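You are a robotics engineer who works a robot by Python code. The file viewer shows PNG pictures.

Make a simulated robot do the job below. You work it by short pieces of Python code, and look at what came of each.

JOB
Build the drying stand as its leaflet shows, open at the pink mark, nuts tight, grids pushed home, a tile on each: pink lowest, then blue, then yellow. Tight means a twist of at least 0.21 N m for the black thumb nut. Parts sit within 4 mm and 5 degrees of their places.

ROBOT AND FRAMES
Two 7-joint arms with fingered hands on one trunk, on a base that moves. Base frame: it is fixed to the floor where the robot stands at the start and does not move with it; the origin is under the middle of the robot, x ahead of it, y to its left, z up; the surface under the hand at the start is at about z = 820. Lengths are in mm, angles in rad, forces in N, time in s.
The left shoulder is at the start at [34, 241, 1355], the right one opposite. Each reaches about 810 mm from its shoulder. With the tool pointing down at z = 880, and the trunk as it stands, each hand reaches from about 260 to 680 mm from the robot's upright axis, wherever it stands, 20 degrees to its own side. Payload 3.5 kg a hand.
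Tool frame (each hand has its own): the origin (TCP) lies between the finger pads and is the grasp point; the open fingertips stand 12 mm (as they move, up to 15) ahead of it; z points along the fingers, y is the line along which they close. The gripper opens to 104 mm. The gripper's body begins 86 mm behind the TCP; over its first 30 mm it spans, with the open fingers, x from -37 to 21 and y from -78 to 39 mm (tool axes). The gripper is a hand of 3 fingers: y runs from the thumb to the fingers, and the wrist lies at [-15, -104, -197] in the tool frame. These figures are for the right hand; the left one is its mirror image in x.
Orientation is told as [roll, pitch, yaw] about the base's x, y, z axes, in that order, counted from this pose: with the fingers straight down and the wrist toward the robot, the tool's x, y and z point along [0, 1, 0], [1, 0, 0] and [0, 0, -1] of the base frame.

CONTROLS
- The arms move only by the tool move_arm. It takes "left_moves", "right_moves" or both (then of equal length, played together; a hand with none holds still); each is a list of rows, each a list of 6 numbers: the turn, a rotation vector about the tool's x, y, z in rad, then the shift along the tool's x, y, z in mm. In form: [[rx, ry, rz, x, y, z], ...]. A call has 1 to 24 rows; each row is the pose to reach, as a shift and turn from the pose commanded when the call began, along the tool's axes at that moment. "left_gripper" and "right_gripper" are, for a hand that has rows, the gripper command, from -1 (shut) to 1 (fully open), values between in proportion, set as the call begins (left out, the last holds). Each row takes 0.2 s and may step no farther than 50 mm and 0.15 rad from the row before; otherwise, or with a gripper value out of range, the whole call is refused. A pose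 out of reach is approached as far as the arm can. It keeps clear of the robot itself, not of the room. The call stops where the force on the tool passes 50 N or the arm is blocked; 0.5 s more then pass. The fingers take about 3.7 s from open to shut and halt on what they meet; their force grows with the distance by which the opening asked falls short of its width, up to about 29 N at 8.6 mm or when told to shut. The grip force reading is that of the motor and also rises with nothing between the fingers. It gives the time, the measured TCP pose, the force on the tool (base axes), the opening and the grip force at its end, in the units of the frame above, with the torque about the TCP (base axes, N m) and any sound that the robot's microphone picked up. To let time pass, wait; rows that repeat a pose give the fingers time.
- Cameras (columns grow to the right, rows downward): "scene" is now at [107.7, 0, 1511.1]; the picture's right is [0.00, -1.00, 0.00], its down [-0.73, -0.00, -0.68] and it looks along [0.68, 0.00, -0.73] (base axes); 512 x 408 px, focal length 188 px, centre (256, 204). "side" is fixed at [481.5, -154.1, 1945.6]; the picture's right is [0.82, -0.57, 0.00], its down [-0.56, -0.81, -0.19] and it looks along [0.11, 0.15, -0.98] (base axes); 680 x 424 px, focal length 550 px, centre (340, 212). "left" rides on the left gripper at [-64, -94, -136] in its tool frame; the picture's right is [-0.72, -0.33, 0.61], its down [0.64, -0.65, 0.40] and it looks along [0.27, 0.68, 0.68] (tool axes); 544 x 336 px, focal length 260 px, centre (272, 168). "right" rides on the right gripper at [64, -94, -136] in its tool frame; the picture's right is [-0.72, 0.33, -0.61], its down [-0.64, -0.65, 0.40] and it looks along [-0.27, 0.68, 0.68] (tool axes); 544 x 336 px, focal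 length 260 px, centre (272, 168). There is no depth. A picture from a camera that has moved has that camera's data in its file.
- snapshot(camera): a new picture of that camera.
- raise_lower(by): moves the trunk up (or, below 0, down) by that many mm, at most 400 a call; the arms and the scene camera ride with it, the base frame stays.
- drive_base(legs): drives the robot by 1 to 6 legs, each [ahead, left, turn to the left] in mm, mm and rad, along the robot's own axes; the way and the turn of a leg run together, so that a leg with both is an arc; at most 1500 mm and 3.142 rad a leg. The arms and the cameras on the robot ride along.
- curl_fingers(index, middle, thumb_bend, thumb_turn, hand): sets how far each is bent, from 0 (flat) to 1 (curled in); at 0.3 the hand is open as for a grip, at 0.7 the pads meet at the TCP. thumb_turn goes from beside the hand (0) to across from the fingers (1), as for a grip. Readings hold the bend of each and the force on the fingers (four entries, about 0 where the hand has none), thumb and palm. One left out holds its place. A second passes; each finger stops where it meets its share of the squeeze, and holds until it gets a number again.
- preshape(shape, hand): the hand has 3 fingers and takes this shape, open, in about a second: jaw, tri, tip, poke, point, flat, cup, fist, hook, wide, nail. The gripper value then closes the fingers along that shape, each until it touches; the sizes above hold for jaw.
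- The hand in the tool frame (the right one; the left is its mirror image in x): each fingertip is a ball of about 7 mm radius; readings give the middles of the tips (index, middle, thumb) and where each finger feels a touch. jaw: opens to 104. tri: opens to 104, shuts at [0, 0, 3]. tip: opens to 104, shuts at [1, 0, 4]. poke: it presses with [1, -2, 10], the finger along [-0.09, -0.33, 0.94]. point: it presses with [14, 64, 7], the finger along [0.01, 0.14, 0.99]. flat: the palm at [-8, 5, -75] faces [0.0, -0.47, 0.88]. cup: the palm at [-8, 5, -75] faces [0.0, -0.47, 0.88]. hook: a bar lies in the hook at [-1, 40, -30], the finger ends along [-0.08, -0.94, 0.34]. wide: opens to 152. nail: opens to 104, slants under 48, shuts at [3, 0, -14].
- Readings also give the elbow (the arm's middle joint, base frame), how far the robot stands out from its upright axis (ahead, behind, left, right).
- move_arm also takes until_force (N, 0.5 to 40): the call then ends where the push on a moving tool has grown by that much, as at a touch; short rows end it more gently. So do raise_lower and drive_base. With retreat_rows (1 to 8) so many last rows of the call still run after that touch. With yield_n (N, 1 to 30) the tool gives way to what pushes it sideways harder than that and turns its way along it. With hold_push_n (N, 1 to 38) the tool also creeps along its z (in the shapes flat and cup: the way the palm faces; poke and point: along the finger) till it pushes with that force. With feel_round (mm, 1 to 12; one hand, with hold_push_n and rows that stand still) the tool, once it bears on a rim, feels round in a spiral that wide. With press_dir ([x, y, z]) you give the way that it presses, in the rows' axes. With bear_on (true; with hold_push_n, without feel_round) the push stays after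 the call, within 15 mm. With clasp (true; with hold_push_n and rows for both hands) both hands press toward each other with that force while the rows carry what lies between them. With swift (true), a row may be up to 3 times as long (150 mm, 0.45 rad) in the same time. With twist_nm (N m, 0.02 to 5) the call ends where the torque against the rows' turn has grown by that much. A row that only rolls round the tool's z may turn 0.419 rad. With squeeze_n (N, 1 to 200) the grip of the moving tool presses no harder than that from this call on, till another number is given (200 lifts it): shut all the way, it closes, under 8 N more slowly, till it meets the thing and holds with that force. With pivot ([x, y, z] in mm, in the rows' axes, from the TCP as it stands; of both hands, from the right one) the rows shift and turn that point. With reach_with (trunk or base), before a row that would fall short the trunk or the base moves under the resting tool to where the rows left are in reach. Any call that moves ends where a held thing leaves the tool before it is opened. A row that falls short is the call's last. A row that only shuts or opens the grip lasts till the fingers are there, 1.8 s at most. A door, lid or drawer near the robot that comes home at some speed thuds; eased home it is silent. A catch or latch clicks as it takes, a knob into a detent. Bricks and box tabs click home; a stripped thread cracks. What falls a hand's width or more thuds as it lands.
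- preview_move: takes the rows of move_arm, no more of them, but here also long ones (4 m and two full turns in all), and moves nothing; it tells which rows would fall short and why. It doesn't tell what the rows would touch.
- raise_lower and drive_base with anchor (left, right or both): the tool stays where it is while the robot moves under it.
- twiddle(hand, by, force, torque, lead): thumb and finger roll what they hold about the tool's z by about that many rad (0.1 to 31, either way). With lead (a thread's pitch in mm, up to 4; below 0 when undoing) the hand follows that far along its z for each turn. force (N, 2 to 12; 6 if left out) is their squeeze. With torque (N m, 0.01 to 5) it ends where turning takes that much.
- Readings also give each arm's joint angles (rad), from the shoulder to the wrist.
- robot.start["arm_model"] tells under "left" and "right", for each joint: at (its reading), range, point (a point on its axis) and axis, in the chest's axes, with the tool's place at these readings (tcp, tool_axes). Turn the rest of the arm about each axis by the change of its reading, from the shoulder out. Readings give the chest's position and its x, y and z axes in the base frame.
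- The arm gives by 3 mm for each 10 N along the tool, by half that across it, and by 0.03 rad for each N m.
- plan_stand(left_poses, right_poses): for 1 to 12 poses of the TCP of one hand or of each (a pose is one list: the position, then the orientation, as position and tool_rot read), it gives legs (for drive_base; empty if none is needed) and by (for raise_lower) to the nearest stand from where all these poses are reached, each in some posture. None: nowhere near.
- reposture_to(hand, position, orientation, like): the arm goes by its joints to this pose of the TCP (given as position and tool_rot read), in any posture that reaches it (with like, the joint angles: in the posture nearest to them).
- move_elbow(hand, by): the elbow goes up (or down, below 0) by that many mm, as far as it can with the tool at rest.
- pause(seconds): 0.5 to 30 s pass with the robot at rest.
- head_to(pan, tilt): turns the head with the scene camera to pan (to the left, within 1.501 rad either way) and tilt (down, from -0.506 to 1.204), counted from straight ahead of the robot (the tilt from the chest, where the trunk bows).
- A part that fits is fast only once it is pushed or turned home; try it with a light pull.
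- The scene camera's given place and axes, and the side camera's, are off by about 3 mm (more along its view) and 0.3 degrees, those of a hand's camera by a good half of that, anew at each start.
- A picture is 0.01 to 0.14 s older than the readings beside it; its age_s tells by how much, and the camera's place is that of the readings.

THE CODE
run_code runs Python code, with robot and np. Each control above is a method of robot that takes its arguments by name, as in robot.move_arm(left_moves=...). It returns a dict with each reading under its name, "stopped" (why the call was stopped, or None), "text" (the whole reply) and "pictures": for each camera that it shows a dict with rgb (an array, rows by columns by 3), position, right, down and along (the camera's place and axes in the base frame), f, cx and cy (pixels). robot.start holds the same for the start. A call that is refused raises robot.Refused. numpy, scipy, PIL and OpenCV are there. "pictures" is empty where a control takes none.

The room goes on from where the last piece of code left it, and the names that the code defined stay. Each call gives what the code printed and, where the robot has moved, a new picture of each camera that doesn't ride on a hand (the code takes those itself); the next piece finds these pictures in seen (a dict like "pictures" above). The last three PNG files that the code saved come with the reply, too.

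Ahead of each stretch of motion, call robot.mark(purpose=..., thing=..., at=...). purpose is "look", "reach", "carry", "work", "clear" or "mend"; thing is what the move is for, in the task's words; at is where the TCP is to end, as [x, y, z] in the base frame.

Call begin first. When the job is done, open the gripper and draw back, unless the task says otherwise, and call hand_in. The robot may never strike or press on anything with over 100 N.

Request:
begin()

```text
The code runs in /workdir/runs/start0.
time: 0.0
left_position: [404.7, 177.8, 1108.3]
left_tool_rot: [0.001, 0.001, 0.002]
left_contact_force: [0.1, 0.5, -0.2]
left_torque: [-0.01, 0.0, -0.04]
left_finger_gap: 103.7
left_grasp_force: 0.0
left_shape: jaw
left_bend: [0.3, 0.3, 0.3, 0.97]
left_finger forces: [0.0, 0.0, 0.1, 0.1, 0.0, 0.0]
left_fingertips: [[-6.2, 58.2, 3.1], [11.1, 60.0, 3.5], [-0.5, -58.9, 1.6]]
left_joint angles: [0.391, 0.215, -0.312, 2.354, 0.115, -2.005, 0.412]
left_elbow: [163.7, 299.5, 1084.0]
right_position: [437.4, -194.6, 1077.8]
right_tool_rot: [0.002, -0.001, 0.0]
right_contact_force: [0.4, 0.5, 0.8]
right_torque: [0.02, 0.04, 0.0]
right_finger_gap: 103.6
right_grasp_force: 0.1
right_shape: jaw
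right_bend: [0.3, 0.3, 0.3, 0.97]
right_finger forces: [0.1, 0.0, 0.0, 0.0, 0.1, 0.1]
right_fingertips: [[5.1, 57.8, 4.0], [-11.3, 59.0, 3.9], [-0.1, -59.2, 2.4]]
right_joint angles: [0.321, 0.11, -0.175, 2.222, 0.042, -1.843, 0.213]
right_elbow: [145.9, -270.8, 1074.5]
trunk travel left (down, up): [-450.0, 304.0]
robot x, y, heading: [-1.0, -4.5, 0.001]
stands out: [512.0, 240.0, 358.0, 323.0]
chest position: [14.3, 0.1, 1355.9]
chest axes: [[0.9992, 0.0, -0.0391], [0.0, 1.0, 0.0], [0.0391, 0.0, 0.9992]]
head pan, tilt: [0.0, 0.822]
at 0 s; pictures: scene, side
```

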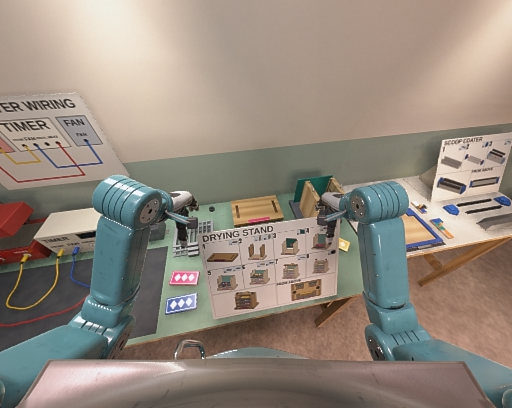

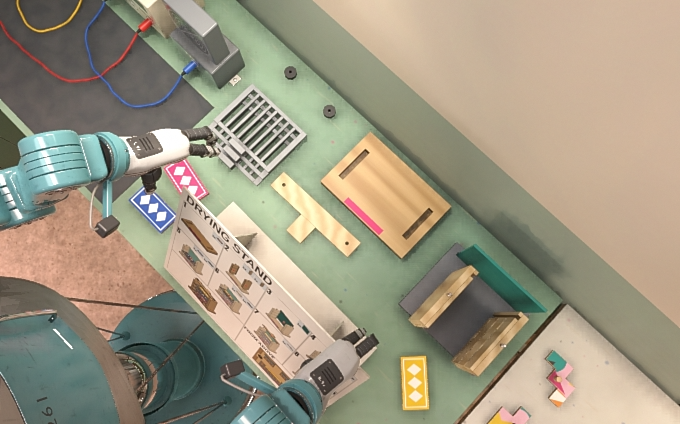

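```python
from PIL import Image
import cv2
print(robot.start.keys())
P={}
for c in ['scene','side','left','right']:
    r=robot.snapshot(camera=c)
    P[c]=r['pictures'][c]
    print(c,{k:v for k,v in P[c].items() if k!='rgb'})
def save(p,name,box=None,s=3):
    im=Image.fromarray(p['rgb'] if isinstance(p,dict) else p)
    if box: im=im.crop(box)
    im=im.resize((int(im.width*s),int(im.height*s)),Image.LANCZOS); im.save(name)
save(P['scene'],'a.png',(190,205,350,330),8)
save(P['left'],'b.png',None,2)
save(P['right'],'c.png',None,2)
print(robot.start['arm_model'])
```

```text
dict_keys(['stopped', 'text', 'time', 'left_position', 'left_tool_rot', 'left_contact_force', 'left_torque', 'left_finger_gap', 'left_grasp_force', 'left_shape', 'left_bend', 'left_finger forces', 'left_fingertips', 'left_joint angles', 'left_elbow', 'right_position', 'right_tool_rot', 'right_contact_force', 'right_torque', 'right_finger_gap', 'right_grasp_force', 'right_shape', 'right_bend', 'right_finger forces', 'right_fingertips', 'right_joint angles', 'right_elbow', 'trunk travel left (down, up)', 'robot x, y, heading', 'stands out', 'chest position', 'chest axes', 'head pan, tilt', 'pictures', 'arm_model'])
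scene {'position': array([ 107.7,    0. , 1511.1]), 'right': array([ 2.e-04, -1.e+00,  0.e+00]), 'down': array([-7.323e-01, -1.000e-04, -6.810e-01]), 'along': array([ 6.810e-01,  1.000e-04, -7.323e-01]), 'f': 187.5, 'cx': 256.0, 'cy': 204.0, 'age_s': 0.035}
side {'position': array([ 481.5, -154.1, 1945.6]), 'right': array([ 0.8217, -0.5699,  0.    ]), 'down': array([-0.5599, -0.8074, -0.1862]), 'along': array([ 0.1061,  0.153 , -0.9825]), 'f': 549.8, 'cx': 340.0, 'cy': 212.0, 'age_s': 0.093}
left {'position': array([ 312.1,  113.8, 1243.4]), 'right': array([-0.3266, -0.7182, -0.6145]), 'down': array([-0.6528,  0.6415, -0.4028]), 'along': array([ 0.6836,  0.2696, -0.6783]), 'f': 259.7, 'cx': 272.0, 'cy': 168.0, 'age_s': 0.039}
right {'position': array([ 342.3, -131.7, 1212.7]), 'right': array([ 0.3263, -0.7197,  0.6129]), 'down': array([-0.6525, -0.6407, -0.4048]), 'along': array([ 0.6839, -0.2678, -0.6786]), 'f': 259.7, 'cx': 272.0, 'cy': 168.0, 'age_s': 0.047}
{'left': {'at': [0.39043, 0.2145, -0.31259, 2.35532, 0.11554, -2.00503, 0.41172], 'range': [[-1.15192, 2.96706], [-0.40143, 2.56563], [-2.56563, 2.56563], [0.03491, 2.51327], [-2.86234, 2.86234], [-2.00713, 2.00713], [-3.00197, 3.00197]], 'point': [[20.0, 173.5, 0.0], [20.0, 240.5, 0.0], [53.7, 259.8, -81.8], [158.2, 296.1, -263.8], [217.7, 262.0, -200.2], [289.2, 193.3, -39.0], [324.0, 193.3, -81.6]], 'axis': [[0.0, -1.0, 0.0], [0.9247, 0.0, 0.3806], [-0.3719, -0.2129, 0.9035], [-0.2073, -0.9297, -0.3043], [-0.3777, 0.363, -0.8518], [-0.31, -0.9164, -0.2531], [-0.6326, 0.0, 0.7745]], 'slides': [False, False, False, False, False, False, False], 'tcp': [401.3, 178.2, -232.0], 'tool_axes': [[0.0, 1.0, 0.0], [0.9992, 0.0, 0.0391], [0.0391, 0.0, -0.9992]]}, 'right': {'at': [0.32149, 0.11013, -0.17401, 2.22146, 0.04154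, -1.84377, 0.21276], 'range': [[-1.15192, 2.96706], [-0.40143, 2.56563], [-2.56563, 2.56563], [0.03491, 2.51327], [-2.86234, 2.86234], [-2.00713, 2.00713], [-3.00197, 3.00197]], 'point': [[20.0, -173.5, 0.0], [20.0, -240.5, 0.0], [48.4, -250.5, -85.3], [141.7, -268.7, -276.0], [215.0, -250.1, -220.8], [320.7, -211.6, -68.5], [355.5, -211.6, -111.1]], 'axis': [[0.0, -1.0, 0.0], [-0.9488, 0.0, -0.316], [0.3141, -0.11, -0.943], [0.13, -0.9789, 0.1574], [0.5581, 0.2035, 0.8044], [0.1639, -0.9774, 0.1336], [0.6328, 0.0003, -0.7743]], 'slides': [False, False, False, False, False, False, False], 'tcp': [432.8, -196.4, -261.5], 'tool_axes': [[-0.0004, 1.0, 0.0001], [0.9992, 0.0004, 0.0394], [0.0394, 0.0001, -0.9992]]}}
at 0 s; pictures: a.png, b.png, c.png
```

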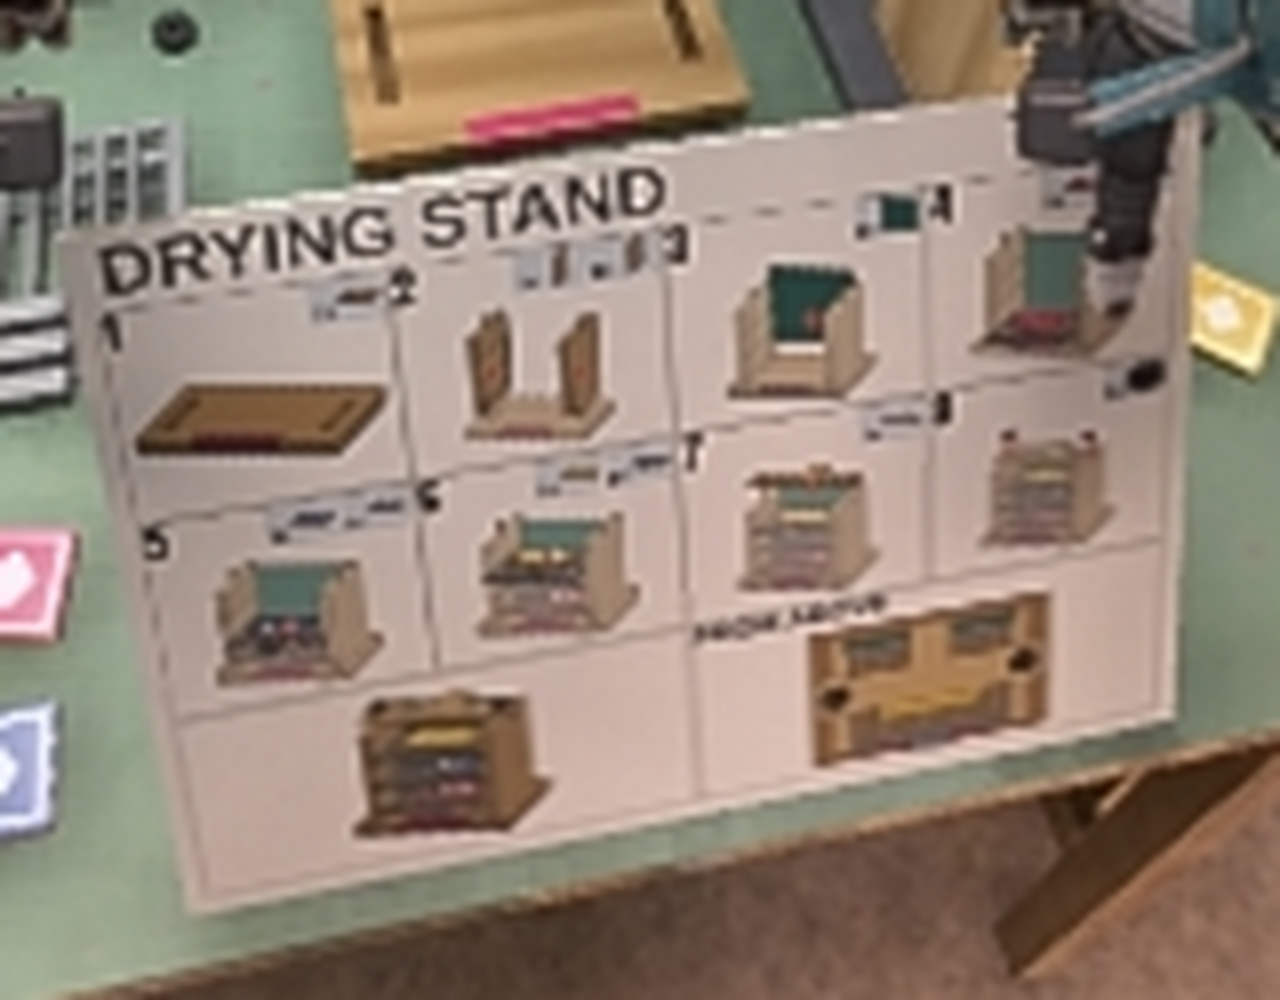

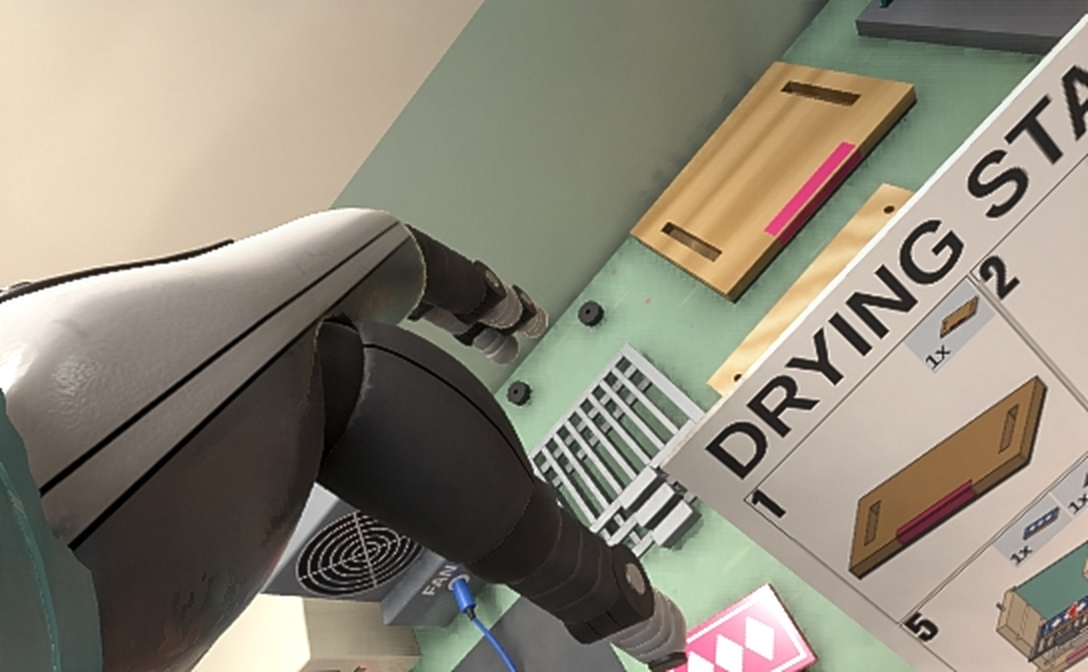

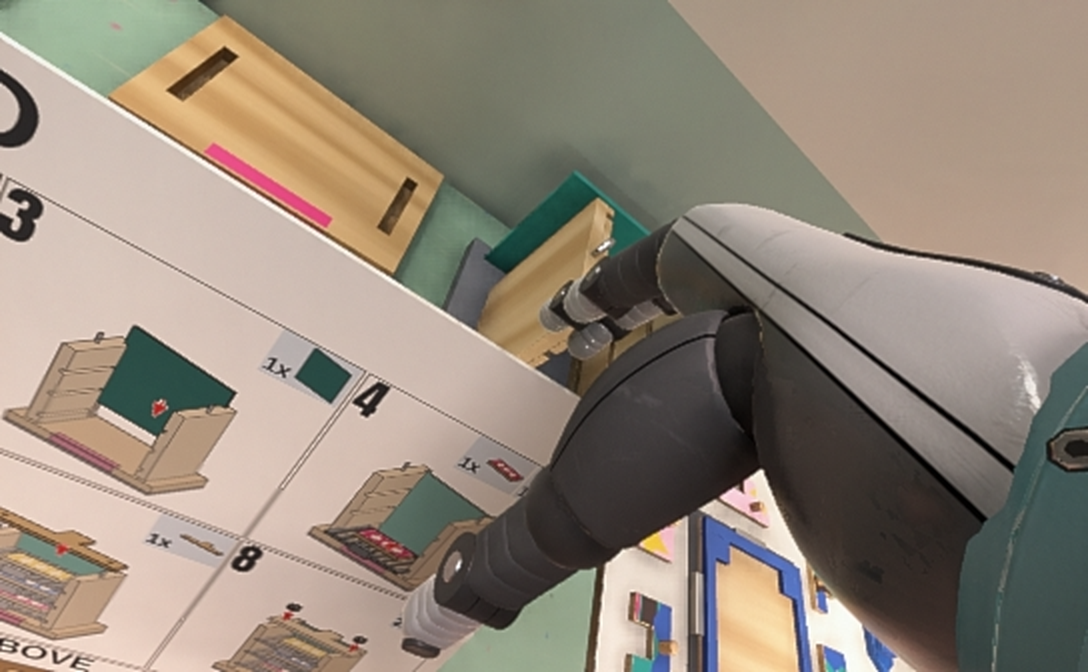

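```python
def snap(c,n=1):
    ps=[robot.snapshot(camera=c)['pictures'][c] for i in range(n)]
    p=dict(ps[-1]); p['rgb']=np.mean([q['rgb'].astype(float) for q in ps],0).round().astype(np.uint8)
    return p
P0={c:snap(c,8) for c in ['scene','side','left','right']}
save(P0['side'],'a.png',(380,220,580,420),6)
save(P0['side'],'b.png',(190,50,460,270),5)
save(P0['right'],'c.png',(0,140,290,336),5)
```

```text
at 0 s; pictures: a.png, b.png, c.png
```

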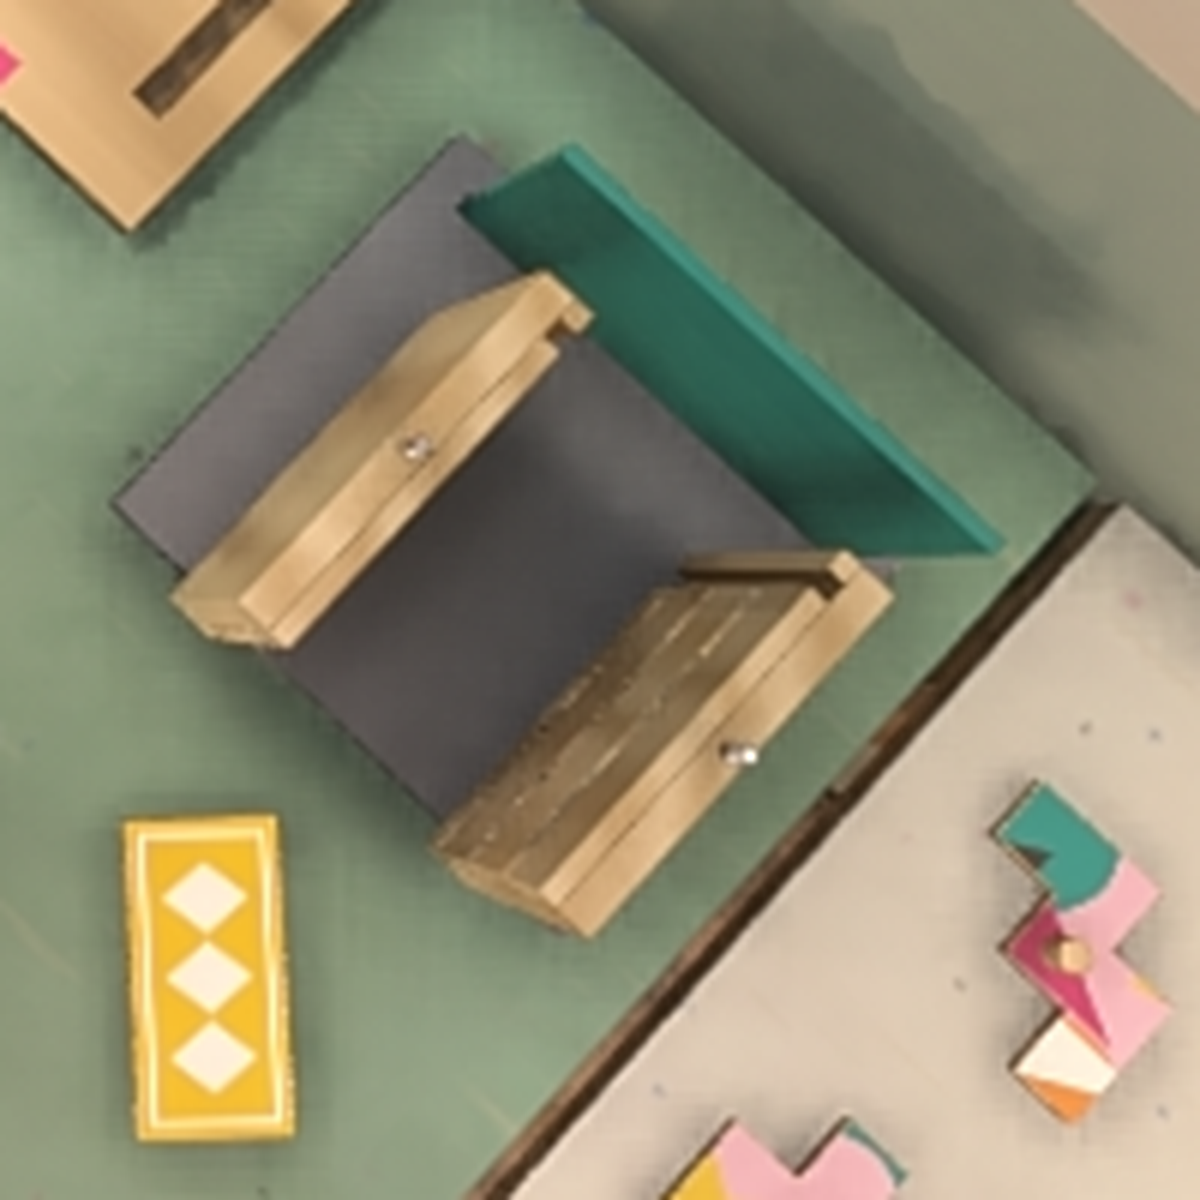

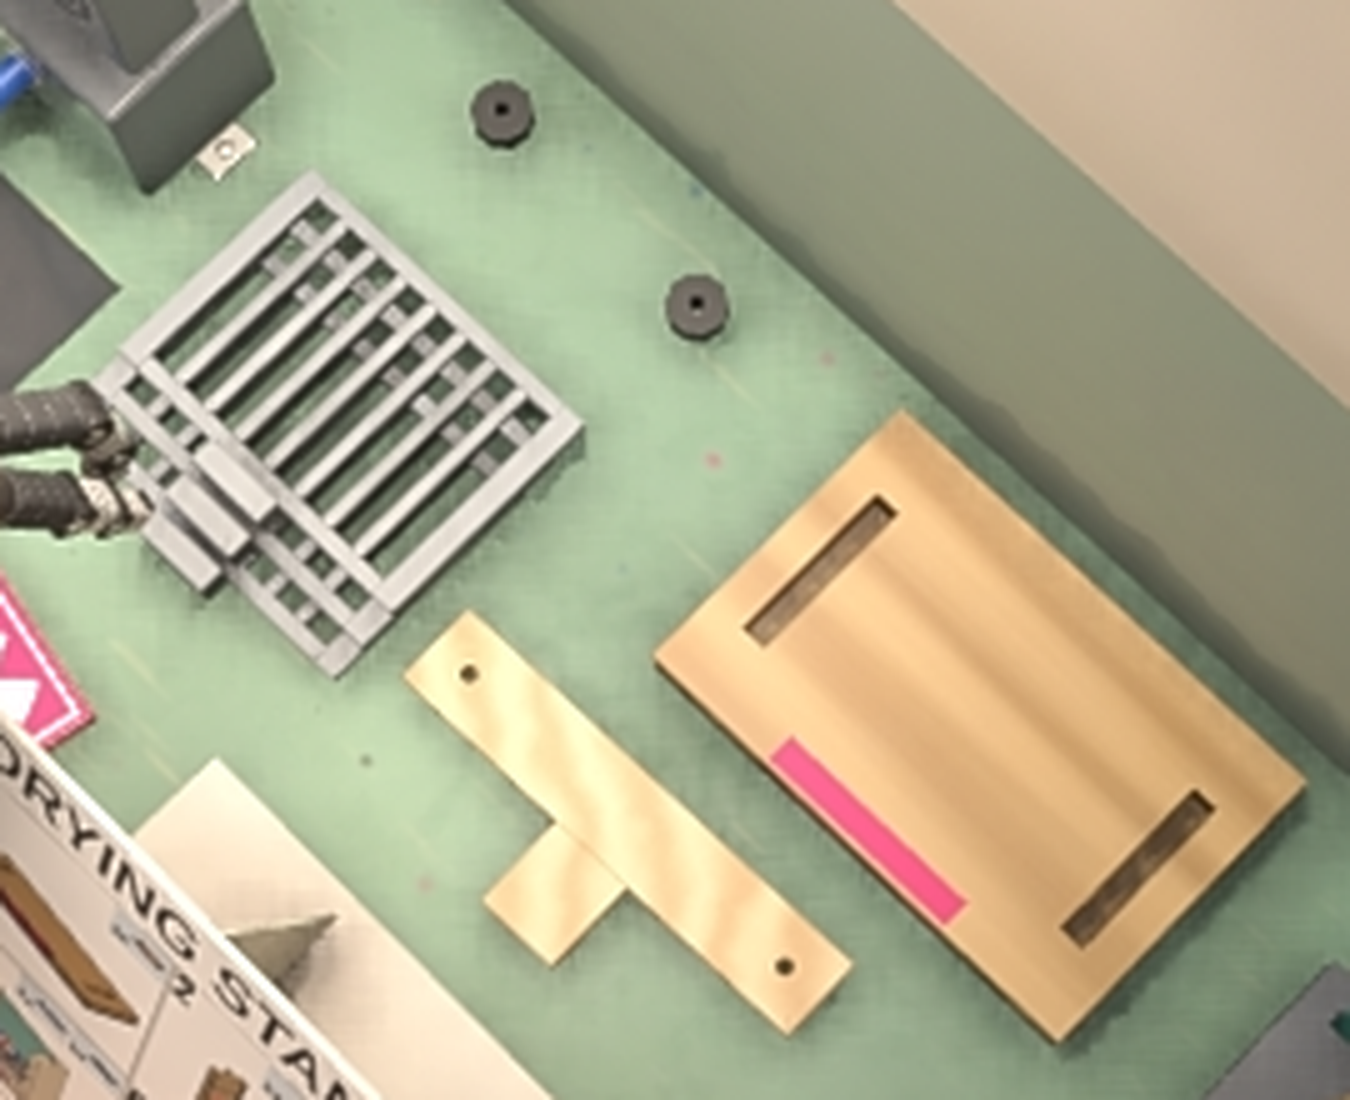

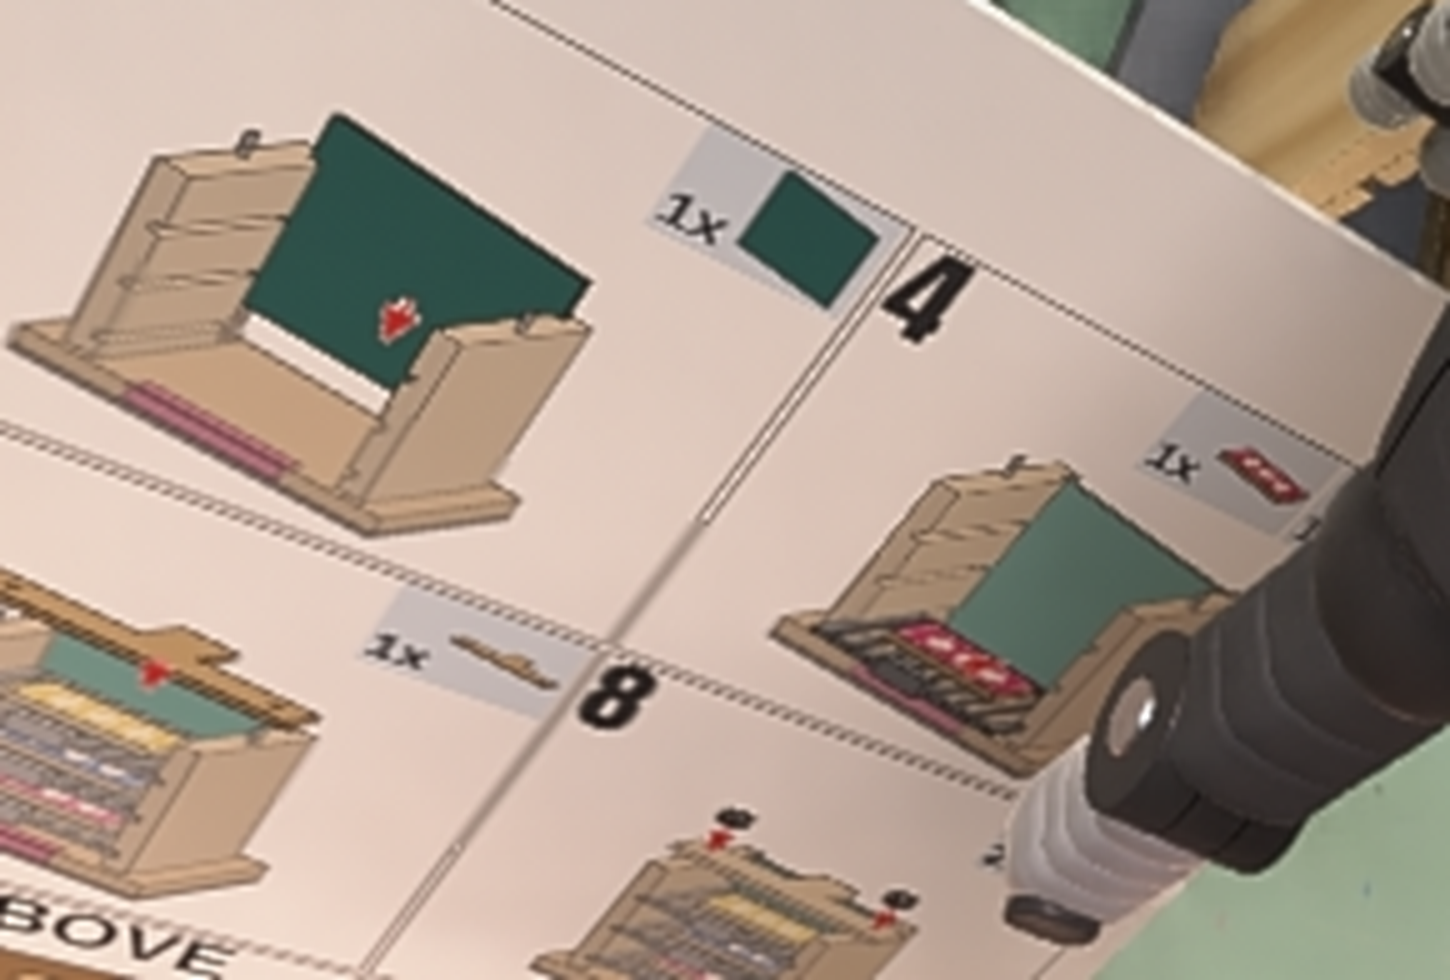

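```python
from scipy.spatial.transform import Rotation as Rot
from scipy.optimize import least_squares
from PIL import ImageDraw
np.set_printoptions(precision=2,suppress=True,linewidth=160)
def ray(p,u,v):
    d=p['along']+p['right']*(u-p['cx'])/p['f']+p['down']*(v-p['cy'])/p['f']
    return np.array(p['position'],float),d/np.linalg.norm(d)
def onz(p,u,v,z):
    o,d=ray(p,u,v); return o+d*(z-o[2])/d[2]
def proj(p,X):
    d=np.asarray(X,float)-p['position']
    z=d@p['along']
    return np.stack([p['cx']+p['f']*(d@p['right'])/z,p['cy']+p['f']*(d@p['down'])/z],-1)
def tri(obs):
    A=np.zeros((3,3));b=np.zeros(3)
    for p,u,v in obs:
        o,d=ray(p,u,v);M=np.eye(3)-np.outer(d,d);A+=M;b+=M@o
    X=np.linalg.solve(A,b)
    return X,[np.round(proj(p,X)-[u,v],1) for p,u,v in obs]
def crop(p,name,box,s,step=10,pts=None,lines=None):
    im=Image.fromarray(p['rgb']).crop(box); im=im.resize((int(im.width*s),int(im.height*s)),Image.BICUBIC)
    d=ImageDraw.Draw(im)
    if step:
        for u in range((box[0]//step+1)*step,box[2],step):
            d.line([((u-box[0])*s,0),((u-box[0])*s,8)],fill='red'); d.text(((u-box[0])*s+2,8),str(u),fill='red')
        for v in range((box[1]//step+1)*step,box[3],step):
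            d.line([(0,(v-box[1])*s),(8,(v-box[1])*s)],fill='red'); d.text((10,(v-box[1])*s-5),str(v),fill='red')
    if pts is not None:
        for q in proj(p,np.array(pts)).reshape(-1,2):
            x,y=(q[0]-box[0])*s,(q[1]-box[1])*s
            d.ellipse([x-3,y-3,x+3,y+3],outline='cyan')
    if lines is not None:
        for L in lines:
            q=proj(p,np.array(L)); q=(q-np.array(box[:2]))*s
            d.line([tuple(a) for a in q],fill='cyan',width=1)
    im.save(name)
def ortho(p,name,z,x0,x1,y0,y1,s=3,step=20):
    # picture: up=+x, left=+y
    xs=np.arange(x1,x0,-1/s); ys=np.arange(y1,y0,-1/s)
    Y,X=np.meshgrid(ys,xs); Q=proj(p,np.stack([X,Y,np.full_like(X,z)],-1))-0.5
    im=cv2.remap(p['rgb'],Q[...,0].astype(np.float32),Q[...,1].astype(np.float32),cv2.INTER_CUBIC)
    im=Image.fromarray(im); d=ImageDraw.Draw(im)
    for y in range(int(np.ceil(y0/step))*step,int(y1),step):
        d.line([((y1-y)*s,0),((y1-y)*s,8)],fill='red'); d.text(((y1-y)*s+2,8),str(y),fill='red')
    for x in range(int(np.ceil(x0/step))*step,int(x1),step):
        d.line([(0,(x1-x)*s),(8,(x1-x)*s)],fill='red'); d.text((10,(x1-x)*s-5),str(x),fill='red')
    im.save(name)
ortho(P0['side'],'a.png',825,250,900,-500,500,1.4,50)
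crop(P0['left'],'b.png',(240,0,500,300),5)
crop(P0['scene'],'c.png',(150,160,370,270),7)
```

```text
at 0 s; pictures: a.png, b.png, c.png
```

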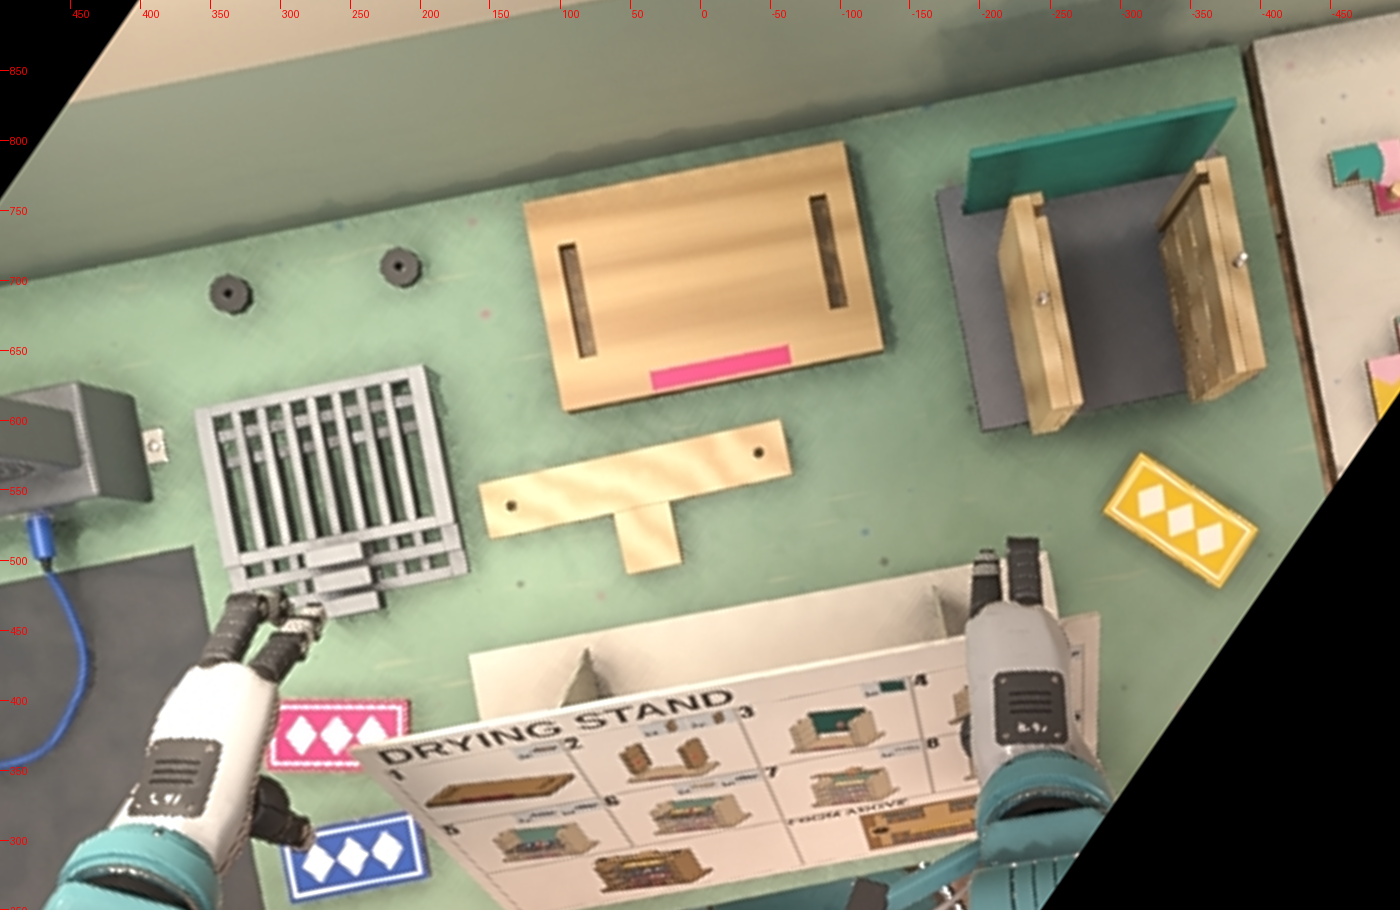

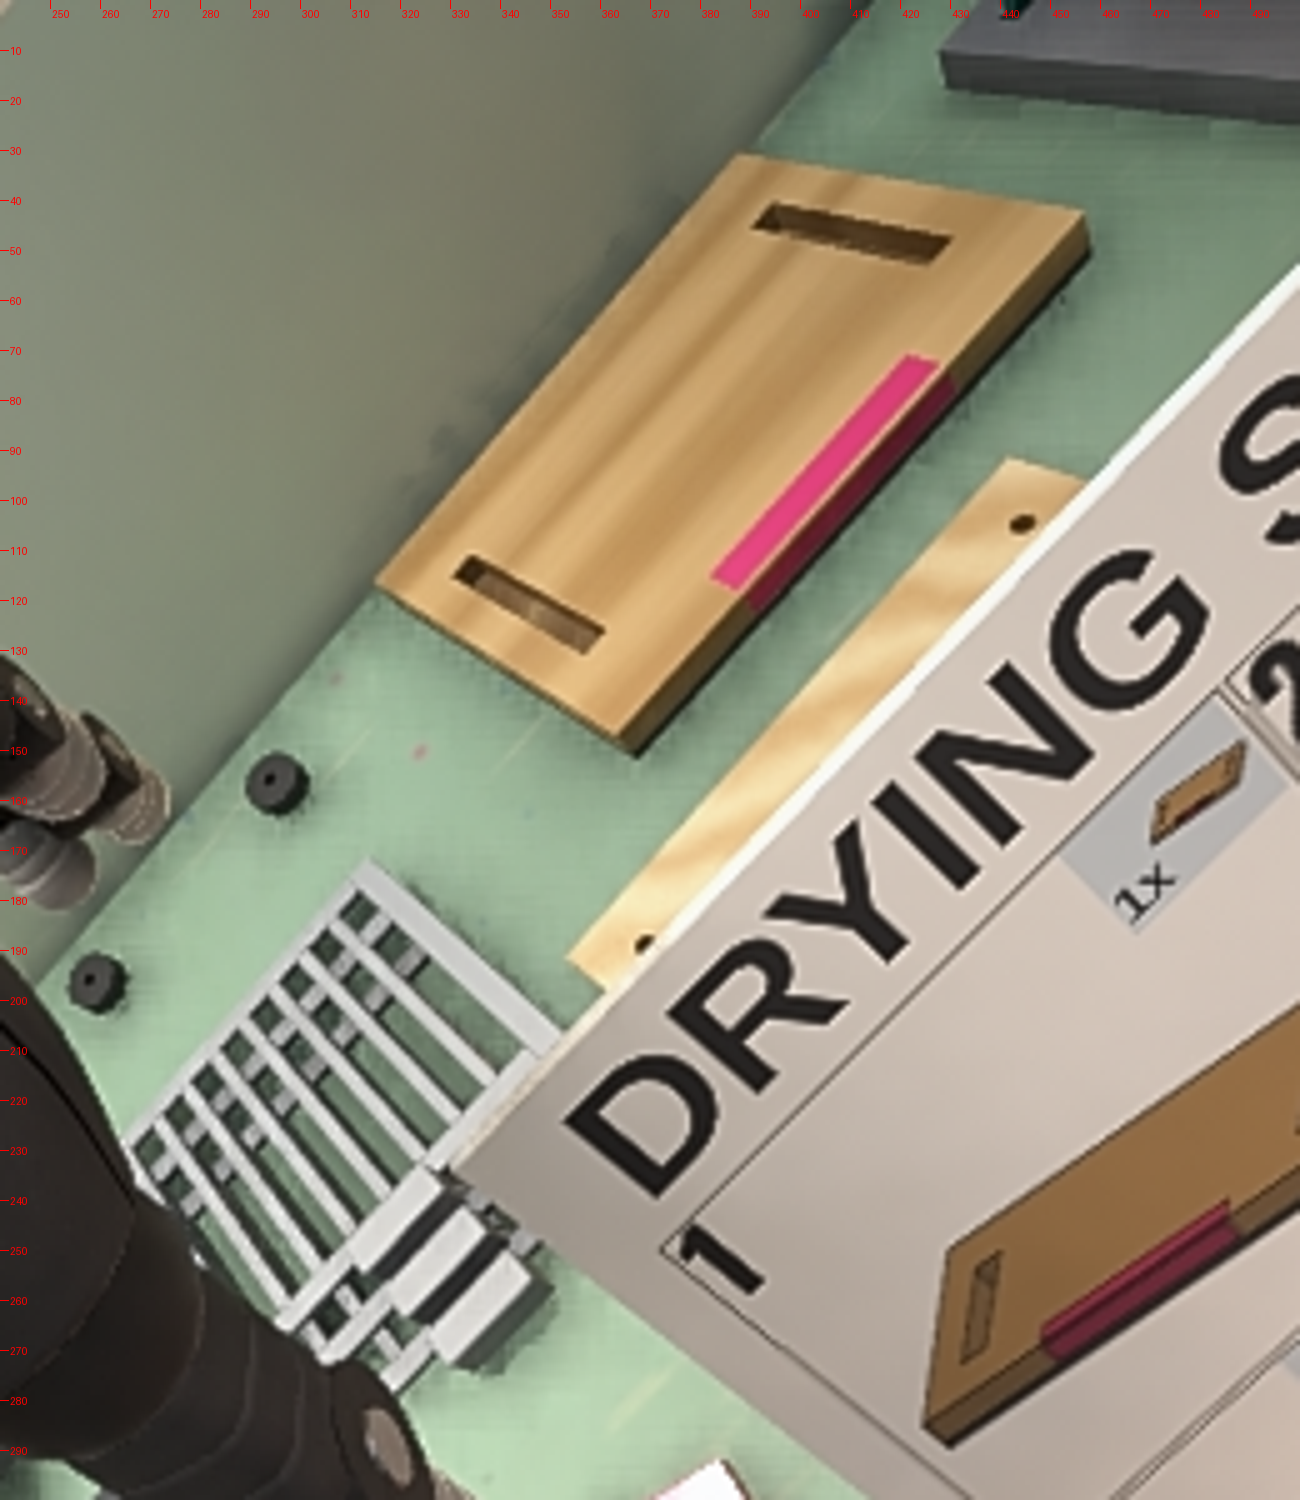

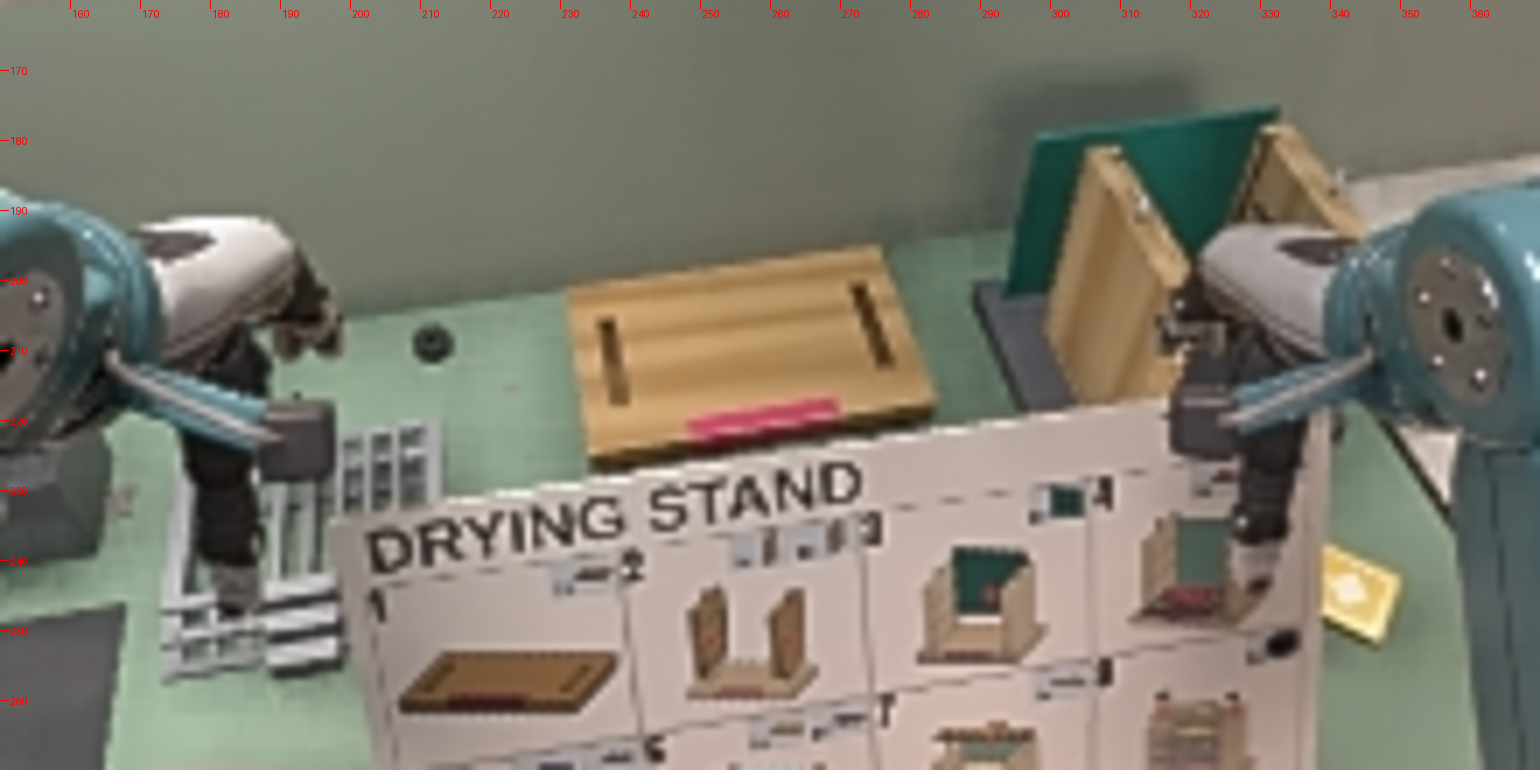

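```python
S,L,R,C=P0['side'],P0['left'],P0['right'],P0['scene']
def T(name,*obs):
    X,e=tri(obs); print(name,X,e); return X
bl=T('base BL',(S,370.4,131.6),(L,315,116),(C,231,201.2))
fl=T('base FL',(S,320.8,181),(L,364,148.2),(C,234,225.2))
fr=T('base FR',(S,401.4,258.6),(L,456.8,42.2),(C,283.7,217.6))
br=T('base BR',(S,451.4,206.8),(L,387.4,30.6),(C,275.5,195))
print(np.linalg.norm(fl-fr),np.linalg.norm(fl-bl),np.degrees(np.arctan2(*(bl-fl)[1::-1])))
T('leaf TL',(L,329.6,234),(C,197.2,234.3),(S,183,188))
T('nut1',(S,329.4,110.6),(L,293.8,155.8))
T('nut2',(S,290.4,71.8),(L,258,196))
T('bar holeR',(S,347,243.4),(L,444.4,104.8))
T('bar holeL',(S,283.8,184.7),(L,369,189))
T('grid BR',(S,307,134.8),(L,313.6,171))
T('grid BL',(S,252.4,84),(L,264,228))
crop(R,'a.png',(200,70,350,210),8)
crop(R,'b.png',(40,0,240,150),6)
crop(S,'c.png',(120,150,400,424),4)
```

```text
base BL [752.77 125.01 837.52] [array([-0.1, -0.6]), array([ 0.7, -0.4]), array([-0.1,  0. ])]
base FL [606.51  97.3  833.27] [array([-0.3, -0.6]), array([-0.3, -0.7]), array([0.2, 0.4])]
base FR [ 648.94 -129.06  837.96] [array([-0.3, -0.9]), array([0.4, 0.4]), array([ 0.4, -0.1])]
base BR [ 796.48 -100.91  837.89] [array([-0.2, -1.2]), array([ 0.7, -0.2]), array([0.2, 0. ])]
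230.35380740021108 148.9188551569299 10.726645578023758
leaf TL [ 389.52  157.99 1086.57] [array([ 2.1, -3.8]), array([-0.1,  0.5]), array([-1. , -1.3])]
nut1 [709.21 215.6  831.52] [array([-0.4, -0.8]), array([ 0.8, -0.4])]
nut2 [689.72 337.54 830.69] [array([-0.7, -0.8]), array([ 0.8, -0.5])]
bar holeR [577.49 -41.03 823.47] [array([ 0. , -0.3]), array([ 0.5, -0.1])]
bar holeL [539.44 136.82 822.42] [array([-0.1, -0.4]), array([ 0.5, -0.1])]
grid BR [639.39 197.36 832.58] [array([-0.3, -0.7]), array([ 0.7, -0.3])]
grid BL [606.48 354.27 835.61] [array([0.6, 0.6]), array([-0.7,  0.5])]
at 0 s; pictures: a.png, b.png, c.png
```

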